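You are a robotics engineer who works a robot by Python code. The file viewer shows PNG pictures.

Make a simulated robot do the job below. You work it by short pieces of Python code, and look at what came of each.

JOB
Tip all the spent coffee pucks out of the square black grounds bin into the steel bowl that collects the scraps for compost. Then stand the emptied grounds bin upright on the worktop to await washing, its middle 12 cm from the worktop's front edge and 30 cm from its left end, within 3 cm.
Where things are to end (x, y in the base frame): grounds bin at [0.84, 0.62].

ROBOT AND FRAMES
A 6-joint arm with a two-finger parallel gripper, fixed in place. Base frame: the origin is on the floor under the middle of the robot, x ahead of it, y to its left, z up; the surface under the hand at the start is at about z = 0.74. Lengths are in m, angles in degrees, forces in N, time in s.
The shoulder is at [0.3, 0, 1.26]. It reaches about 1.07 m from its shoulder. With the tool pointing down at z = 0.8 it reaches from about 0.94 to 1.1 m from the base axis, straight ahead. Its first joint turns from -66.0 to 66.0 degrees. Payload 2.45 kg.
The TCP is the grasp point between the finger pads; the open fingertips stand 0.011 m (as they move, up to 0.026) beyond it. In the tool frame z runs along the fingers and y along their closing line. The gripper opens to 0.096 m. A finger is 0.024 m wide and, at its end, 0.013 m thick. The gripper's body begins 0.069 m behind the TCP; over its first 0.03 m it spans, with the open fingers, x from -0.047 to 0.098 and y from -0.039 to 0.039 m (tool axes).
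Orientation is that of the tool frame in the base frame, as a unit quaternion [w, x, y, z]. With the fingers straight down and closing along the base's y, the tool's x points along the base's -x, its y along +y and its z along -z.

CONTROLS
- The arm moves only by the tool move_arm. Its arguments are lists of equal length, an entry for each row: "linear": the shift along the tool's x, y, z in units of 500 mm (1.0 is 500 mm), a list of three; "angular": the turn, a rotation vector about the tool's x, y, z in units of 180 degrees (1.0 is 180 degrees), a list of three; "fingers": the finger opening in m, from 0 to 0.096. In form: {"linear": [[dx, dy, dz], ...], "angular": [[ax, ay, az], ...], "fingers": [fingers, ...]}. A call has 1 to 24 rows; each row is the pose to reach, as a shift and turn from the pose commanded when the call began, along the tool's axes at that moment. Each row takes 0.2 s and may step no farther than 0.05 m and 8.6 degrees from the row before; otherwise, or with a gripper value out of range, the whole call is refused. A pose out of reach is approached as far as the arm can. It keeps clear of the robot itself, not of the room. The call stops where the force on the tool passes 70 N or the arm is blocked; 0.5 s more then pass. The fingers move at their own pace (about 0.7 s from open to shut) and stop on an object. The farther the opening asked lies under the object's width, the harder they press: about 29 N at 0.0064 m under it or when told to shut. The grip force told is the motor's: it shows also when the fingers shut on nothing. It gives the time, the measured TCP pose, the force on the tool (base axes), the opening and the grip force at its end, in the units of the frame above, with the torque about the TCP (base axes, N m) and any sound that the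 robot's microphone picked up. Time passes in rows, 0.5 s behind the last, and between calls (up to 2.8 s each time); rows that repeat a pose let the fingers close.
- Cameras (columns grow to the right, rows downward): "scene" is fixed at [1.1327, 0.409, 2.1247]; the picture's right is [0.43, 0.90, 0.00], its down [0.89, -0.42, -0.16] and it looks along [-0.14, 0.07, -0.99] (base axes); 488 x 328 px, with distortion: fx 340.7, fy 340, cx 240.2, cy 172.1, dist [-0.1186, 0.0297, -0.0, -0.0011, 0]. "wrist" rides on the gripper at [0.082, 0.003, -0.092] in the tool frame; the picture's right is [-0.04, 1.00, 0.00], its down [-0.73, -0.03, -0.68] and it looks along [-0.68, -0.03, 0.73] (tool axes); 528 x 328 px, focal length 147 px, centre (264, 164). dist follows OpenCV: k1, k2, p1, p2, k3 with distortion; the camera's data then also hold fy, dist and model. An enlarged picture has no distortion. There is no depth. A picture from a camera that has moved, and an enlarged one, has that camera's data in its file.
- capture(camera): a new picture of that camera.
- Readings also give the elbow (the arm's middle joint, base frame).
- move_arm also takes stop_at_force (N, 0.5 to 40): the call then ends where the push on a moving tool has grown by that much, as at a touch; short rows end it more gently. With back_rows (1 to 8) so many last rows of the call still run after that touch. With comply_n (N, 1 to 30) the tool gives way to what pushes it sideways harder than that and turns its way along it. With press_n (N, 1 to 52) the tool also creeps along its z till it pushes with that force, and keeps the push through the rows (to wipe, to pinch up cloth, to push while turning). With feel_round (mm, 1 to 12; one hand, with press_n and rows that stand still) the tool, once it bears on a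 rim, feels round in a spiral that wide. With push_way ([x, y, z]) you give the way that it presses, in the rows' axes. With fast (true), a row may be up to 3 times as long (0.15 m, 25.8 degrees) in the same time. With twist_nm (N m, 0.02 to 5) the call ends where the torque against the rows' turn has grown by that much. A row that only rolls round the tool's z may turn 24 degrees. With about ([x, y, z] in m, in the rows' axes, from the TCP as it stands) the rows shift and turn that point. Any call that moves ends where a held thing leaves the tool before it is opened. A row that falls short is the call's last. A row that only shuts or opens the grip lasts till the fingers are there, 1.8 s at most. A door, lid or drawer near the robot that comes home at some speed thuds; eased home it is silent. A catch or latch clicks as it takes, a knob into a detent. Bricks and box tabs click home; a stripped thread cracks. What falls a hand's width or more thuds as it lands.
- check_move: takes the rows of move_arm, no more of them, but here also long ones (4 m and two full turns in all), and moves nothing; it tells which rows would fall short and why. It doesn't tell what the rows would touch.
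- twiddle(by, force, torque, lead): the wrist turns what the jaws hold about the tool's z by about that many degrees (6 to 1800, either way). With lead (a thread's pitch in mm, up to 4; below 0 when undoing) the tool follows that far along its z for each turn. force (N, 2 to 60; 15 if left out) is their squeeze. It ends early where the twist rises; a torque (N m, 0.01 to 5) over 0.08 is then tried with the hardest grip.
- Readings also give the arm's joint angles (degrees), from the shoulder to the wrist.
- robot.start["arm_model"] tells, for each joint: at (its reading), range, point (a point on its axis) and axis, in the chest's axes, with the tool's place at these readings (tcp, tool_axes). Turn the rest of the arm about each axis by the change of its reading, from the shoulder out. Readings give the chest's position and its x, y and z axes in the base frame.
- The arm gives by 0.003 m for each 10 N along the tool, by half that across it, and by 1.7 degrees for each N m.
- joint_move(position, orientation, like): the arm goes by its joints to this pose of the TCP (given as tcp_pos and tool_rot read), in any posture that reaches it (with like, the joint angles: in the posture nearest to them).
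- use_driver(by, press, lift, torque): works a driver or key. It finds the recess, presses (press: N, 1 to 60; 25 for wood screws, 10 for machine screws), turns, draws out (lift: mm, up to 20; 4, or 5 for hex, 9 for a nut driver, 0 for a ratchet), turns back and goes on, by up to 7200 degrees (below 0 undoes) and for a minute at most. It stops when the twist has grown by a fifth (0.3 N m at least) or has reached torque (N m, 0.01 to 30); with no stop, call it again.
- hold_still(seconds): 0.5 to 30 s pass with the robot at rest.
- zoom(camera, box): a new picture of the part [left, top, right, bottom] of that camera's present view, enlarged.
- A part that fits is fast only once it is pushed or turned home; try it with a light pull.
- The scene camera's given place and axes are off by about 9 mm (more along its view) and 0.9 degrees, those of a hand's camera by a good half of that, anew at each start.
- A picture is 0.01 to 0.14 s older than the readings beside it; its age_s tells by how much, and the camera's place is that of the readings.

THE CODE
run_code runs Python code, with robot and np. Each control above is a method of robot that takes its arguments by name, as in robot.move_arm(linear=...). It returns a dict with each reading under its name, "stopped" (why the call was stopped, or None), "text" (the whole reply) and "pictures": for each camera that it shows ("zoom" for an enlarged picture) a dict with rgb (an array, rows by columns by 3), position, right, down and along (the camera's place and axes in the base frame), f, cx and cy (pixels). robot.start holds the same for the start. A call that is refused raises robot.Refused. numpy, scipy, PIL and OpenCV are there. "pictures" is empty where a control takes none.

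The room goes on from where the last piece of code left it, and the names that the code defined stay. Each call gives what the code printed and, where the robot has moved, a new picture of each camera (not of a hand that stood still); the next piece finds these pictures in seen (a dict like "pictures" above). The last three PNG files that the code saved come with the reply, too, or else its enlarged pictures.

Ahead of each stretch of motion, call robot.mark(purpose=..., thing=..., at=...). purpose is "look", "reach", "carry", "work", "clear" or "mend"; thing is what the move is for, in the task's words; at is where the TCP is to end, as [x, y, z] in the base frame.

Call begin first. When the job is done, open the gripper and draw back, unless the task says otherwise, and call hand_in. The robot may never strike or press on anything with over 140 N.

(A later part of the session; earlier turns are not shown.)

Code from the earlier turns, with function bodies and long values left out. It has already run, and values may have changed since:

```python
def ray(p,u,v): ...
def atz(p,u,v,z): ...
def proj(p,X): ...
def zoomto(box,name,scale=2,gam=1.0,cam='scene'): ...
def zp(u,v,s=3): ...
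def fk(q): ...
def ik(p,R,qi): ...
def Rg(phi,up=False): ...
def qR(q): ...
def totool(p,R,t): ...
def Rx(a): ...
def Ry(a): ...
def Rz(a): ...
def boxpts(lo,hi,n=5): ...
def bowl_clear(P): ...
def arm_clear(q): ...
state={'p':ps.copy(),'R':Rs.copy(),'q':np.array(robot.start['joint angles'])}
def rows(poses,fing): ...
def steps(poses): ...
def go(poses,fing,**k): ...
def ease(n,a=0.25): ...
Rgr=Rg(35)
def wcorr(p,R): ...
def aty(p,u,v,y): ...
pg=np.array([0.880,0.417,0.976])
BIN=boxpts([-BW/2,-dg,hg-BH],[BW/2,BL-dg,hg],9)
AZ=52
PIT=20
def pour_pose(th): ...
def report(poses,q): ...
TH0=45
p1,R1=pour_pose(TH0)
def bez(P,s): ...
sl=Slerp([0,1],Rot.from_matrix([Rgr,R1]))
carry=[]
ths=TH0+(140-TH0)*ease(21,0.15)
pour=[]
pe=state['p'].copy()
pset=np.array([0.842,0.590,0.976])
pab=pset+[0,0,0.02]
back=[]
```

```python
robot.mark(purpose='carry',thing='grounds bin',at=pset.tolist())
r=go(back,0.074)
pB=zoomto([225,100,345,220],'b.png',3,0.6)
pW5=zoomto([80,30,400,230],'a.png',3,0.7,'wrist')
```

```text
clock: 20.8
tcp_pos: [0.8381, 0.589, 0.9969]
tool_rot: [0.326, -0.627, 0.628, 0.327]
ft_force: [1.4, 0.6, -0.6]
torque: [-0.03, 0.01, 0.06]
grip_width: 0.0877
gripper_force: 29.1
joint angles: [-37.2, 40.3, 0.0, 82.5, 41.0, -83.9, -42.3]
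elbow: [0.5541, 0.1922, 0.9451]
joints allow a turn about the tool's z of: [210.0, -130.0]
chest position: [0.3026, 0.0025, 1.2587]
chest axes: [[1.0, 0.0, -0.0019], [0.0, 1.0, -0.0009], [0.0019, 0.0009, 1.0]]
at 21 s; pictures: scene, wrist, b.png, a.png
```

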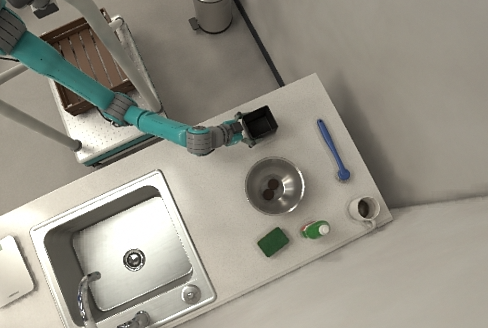

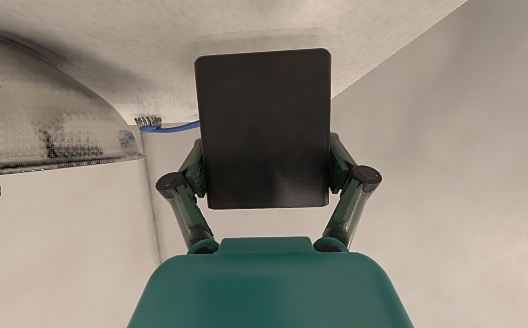

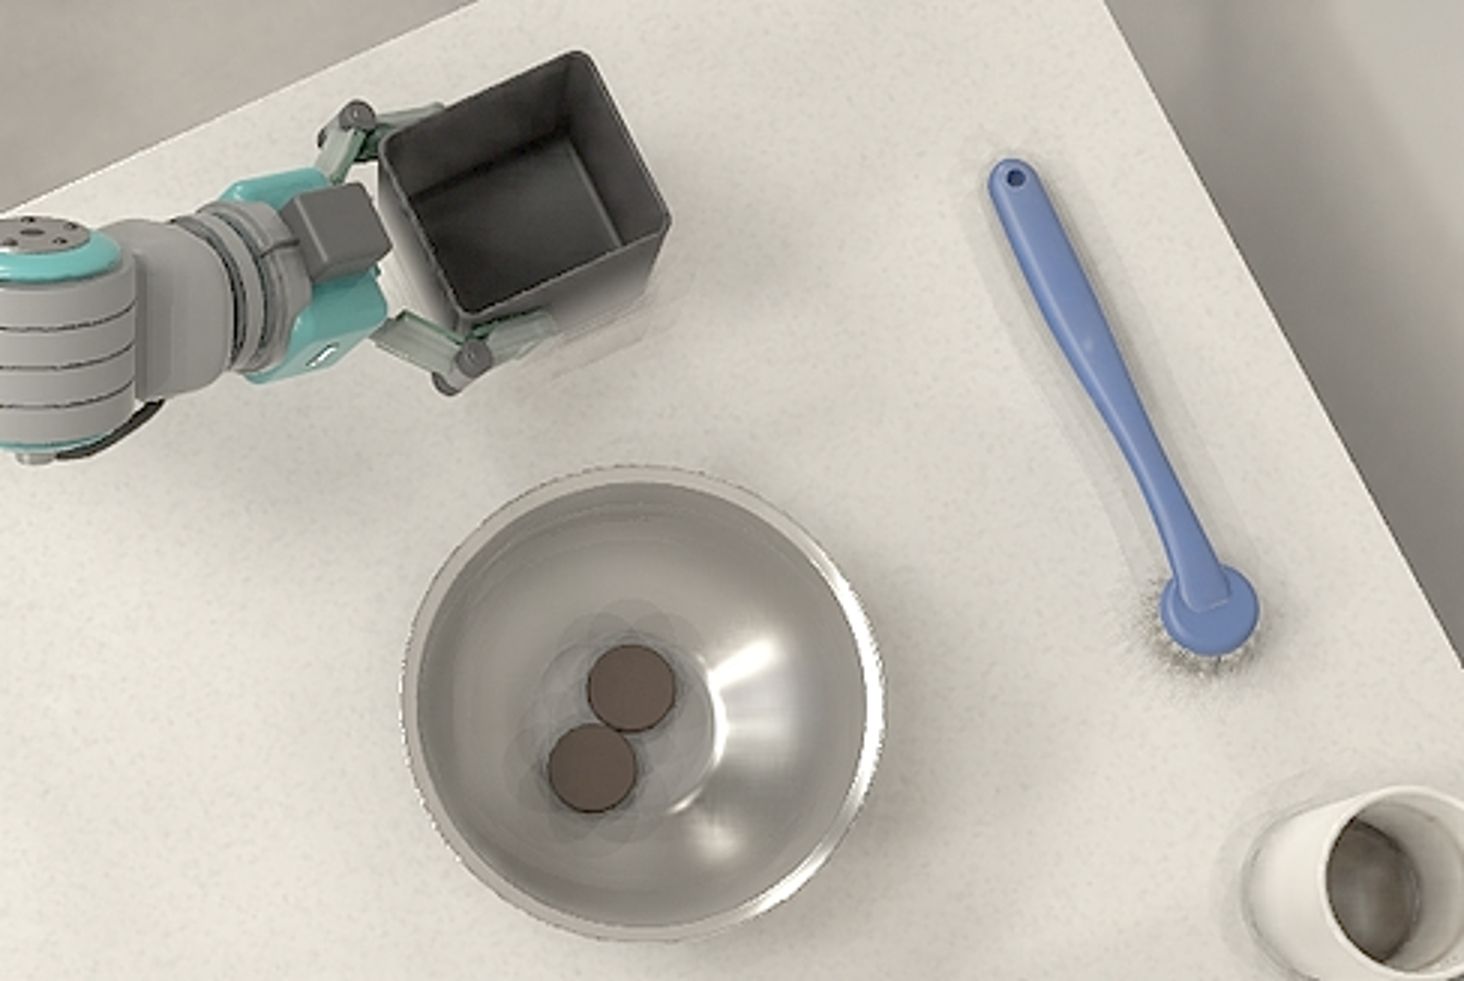

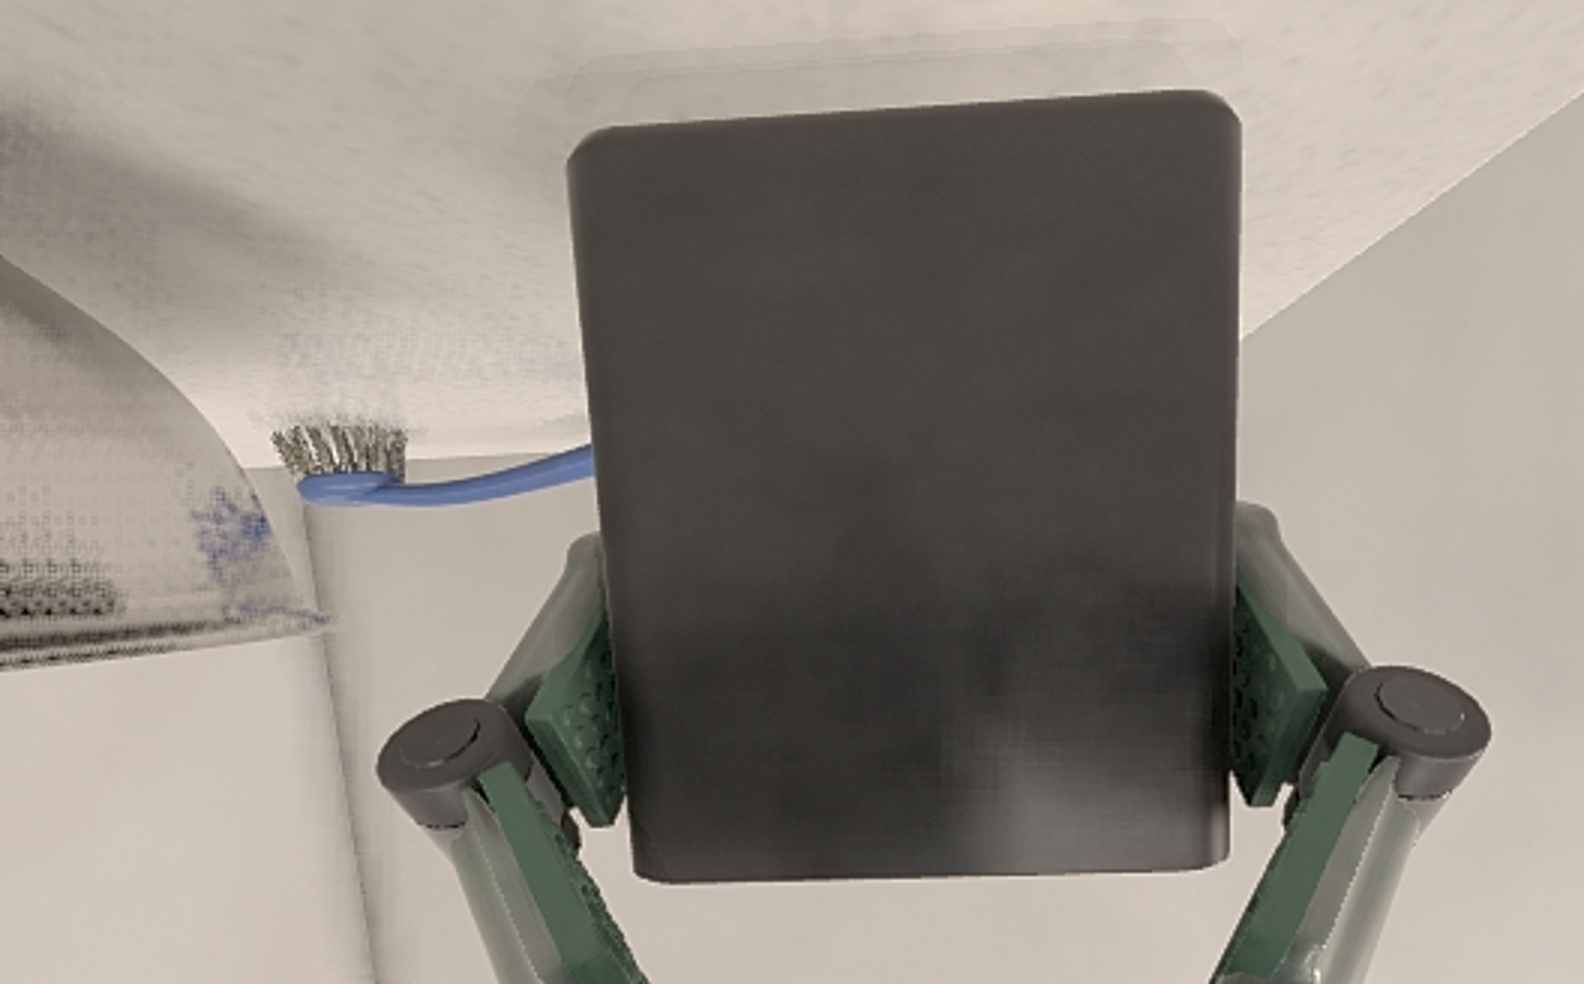

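```python
cs=[(373,138),(585,43),(676,222),(462,323)]
print(np.mean([atz(pB,*zp(*c),1.03) for c in cs],0))
pdn=np.array([0.843,0.590,0.9735])
dn=[(pab+(pdn-pab)*s,Rgr) for s in (0.22,0.44,0.64,0.8,0.91,1.0)]
robot.mark(purpose='carry',thing='grounds bin',at=pset.tolist())
r=go(dn,0.074,stop_at_force=4)
```

```text
[0.8442 0.6193 1.03  ]
clock: 22.7
tcp_pos: [0.8398, 0.5894, 0.9757]
tool_rot: [0.326, -0.627, 0.628, 0.327]
ft_force: [-0.1, 0.3, -0.3]
torque: [-0.03, 0.04, -0.04]
grip_width: 0.0877
gripper_force: 28.2
joint angles: [-37.1, 39.3, 0.0, 81.1, 41.2, -82.1, -43.9]
elbow: [0.549, 0.1884, 0.9384]
joints allow a turn about the tool's z of: [210.0, -120.0]
chest position: [0.3026, 0.0025, 1.2588]
chest axes: [[1.0, 0.0, -0.0019], [0.0, 1.0, -0.0008], [0.0019, 0.0008, 1.0]]
stopped in row 6: the force on the tool changed by as much as was asked; the commanded pose now lies on the row's line, as far along as the tool got
at 23 s; pictures: scene, wrist
```

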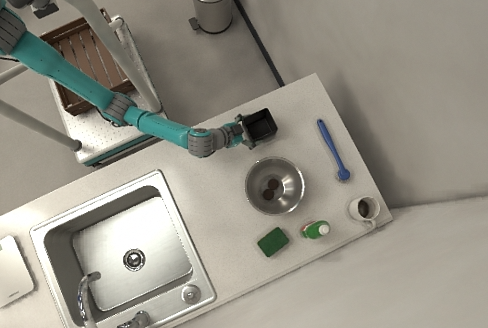

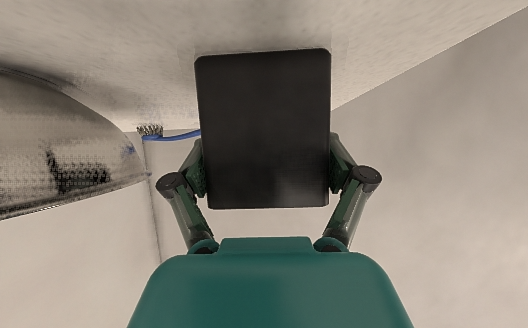

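```python
p0,R0=state['p'].copy(),state['R'].copy()
pout=p0-0.12*R0[:,2]
out=[(p0,R0)]+[(p0+(pout-p0)*s,R0) for s in ease(8,0.4)]
print(robot.check_move(**rows(out,0.096))['text'])
robot.mark(purpose='clear',thing='grounds bin',at=pout.tolist())
r=go(out,0.096)
pB=zoomto([225,65,345,220],'b.png',3,0.6)
pC=zoomto([235,98,290,153],'c.png',3,0.5)
```

```text
every row is in reach
clock: 25.4
tcp_pos: [0.8406, 0.4916, 1.0453]
tool_rot: [0.326, -0.626, 0.629, 0.327]
ft_force: [-0.4, 0.2, 0.4]
torque: [0.01, 0.0, -0.01]
grip_width: 0.096
gripper_force: 0.1
joint angles: [-29.9, 37.9, 0.0, 95.5, 45.5, -95.6, -39.2]
elbow: [0.5626, 0.1496, 0.934]
joints allow a turn about the tool's z of: [210.0, -130.0]
chest position: [0.3026, 0.0023, 1.2588]
chest axes: [[1.0, -0.0001, -0.0019], [0.0001, 1.0, -0.0007], [0.0019, 0.0007, 1.0]]
at 25 s; pictures: scene, wrist, b.png, c.png
```

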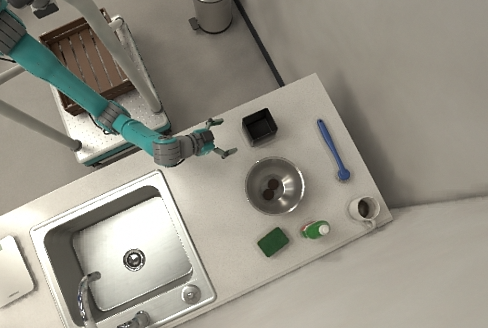

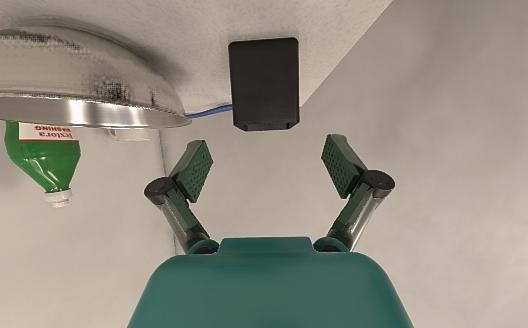

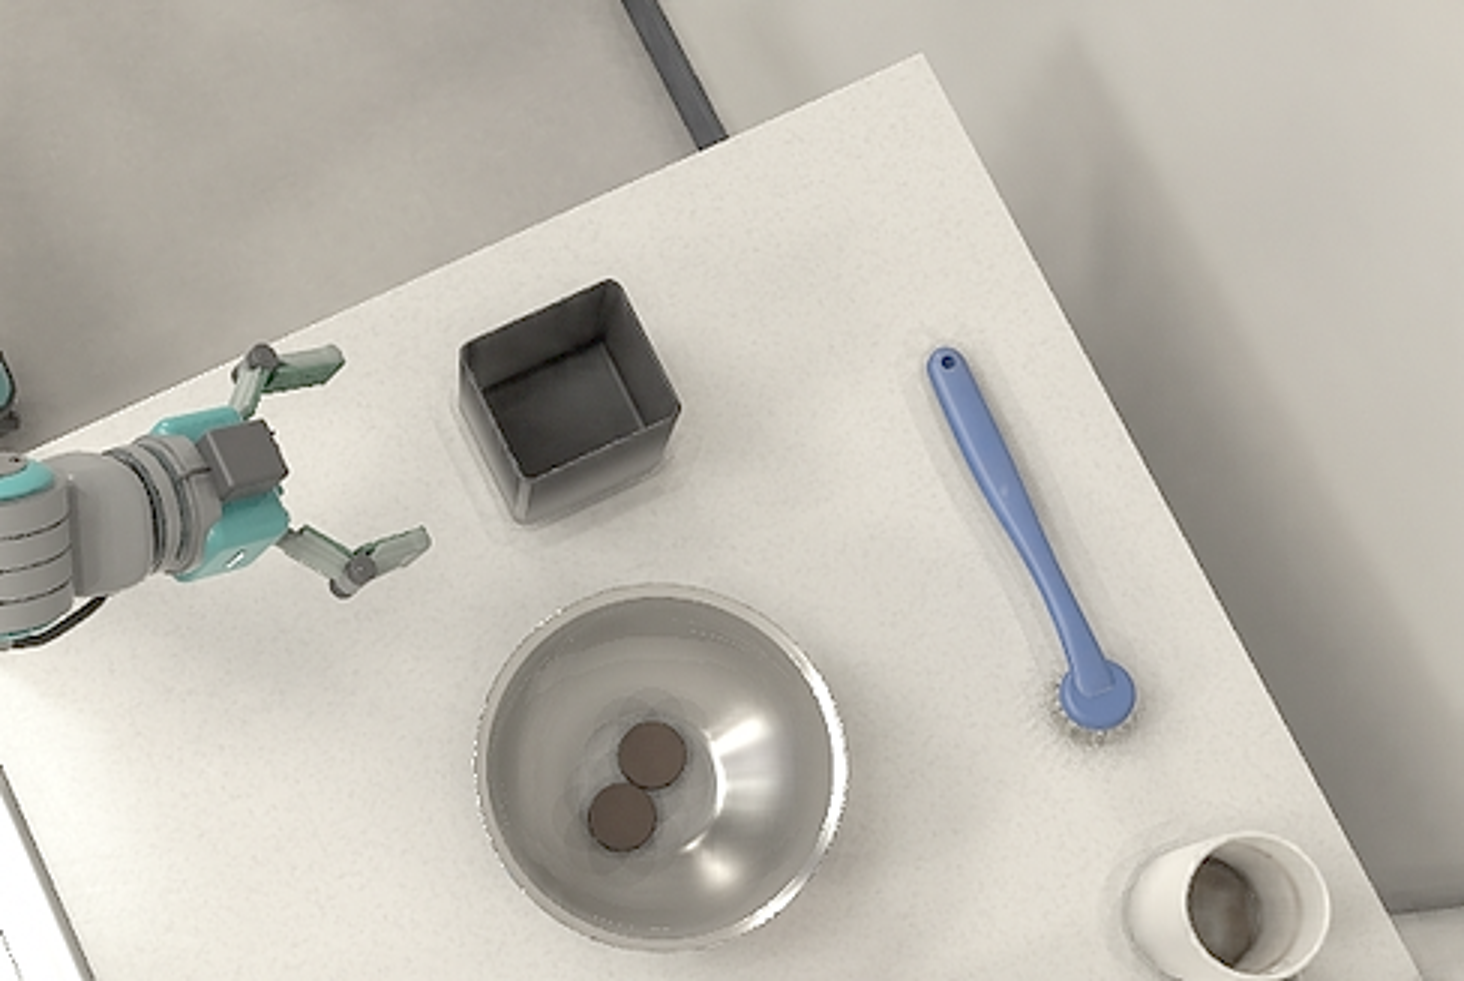

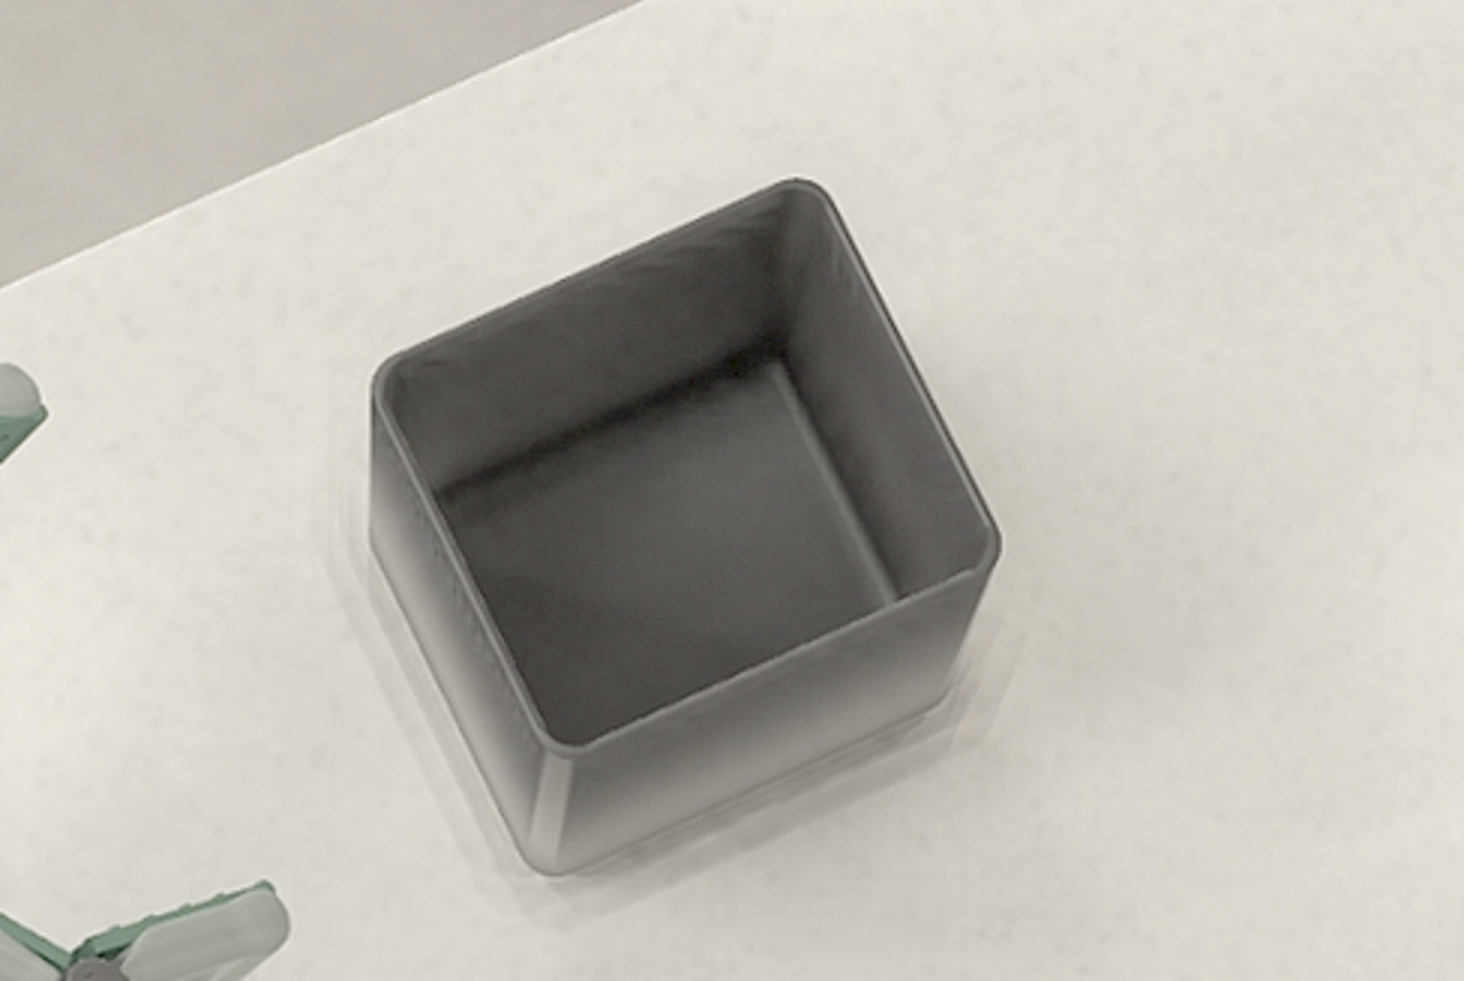

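```python
c=np.mean([atz(pC,*zp(*k),1.01) for k in[(364,370),(818,164),(1012,560),(553,770)]],0)
corner=atz(pB,*zp(921,54),0.905);edge=atz(pB,*zp(400,284),0.905);end=atz(pB,*zp(1040,272),0.905)
print('middle',c,'from front',c[0]-edge[0],'from left end',end[1]-c[1],corner)
print('bowl',np.mean([atz(pB,*zp(*k),0.997) for k in[(474,765),(849,768),(660,581),(664,951)]],0))
```

```text
middle [0.8473 0.6199 1.01  ] from front 0.12567530661184334 from left end 0.3056620211932002 [0.7256 0.9255 0.905 ]
bowl [1.0578 0.5722 0.997 ]
at 25 s; pictures: none, as the robot has not moved
```

Request:
hand_in()

```text
Handed in.
```

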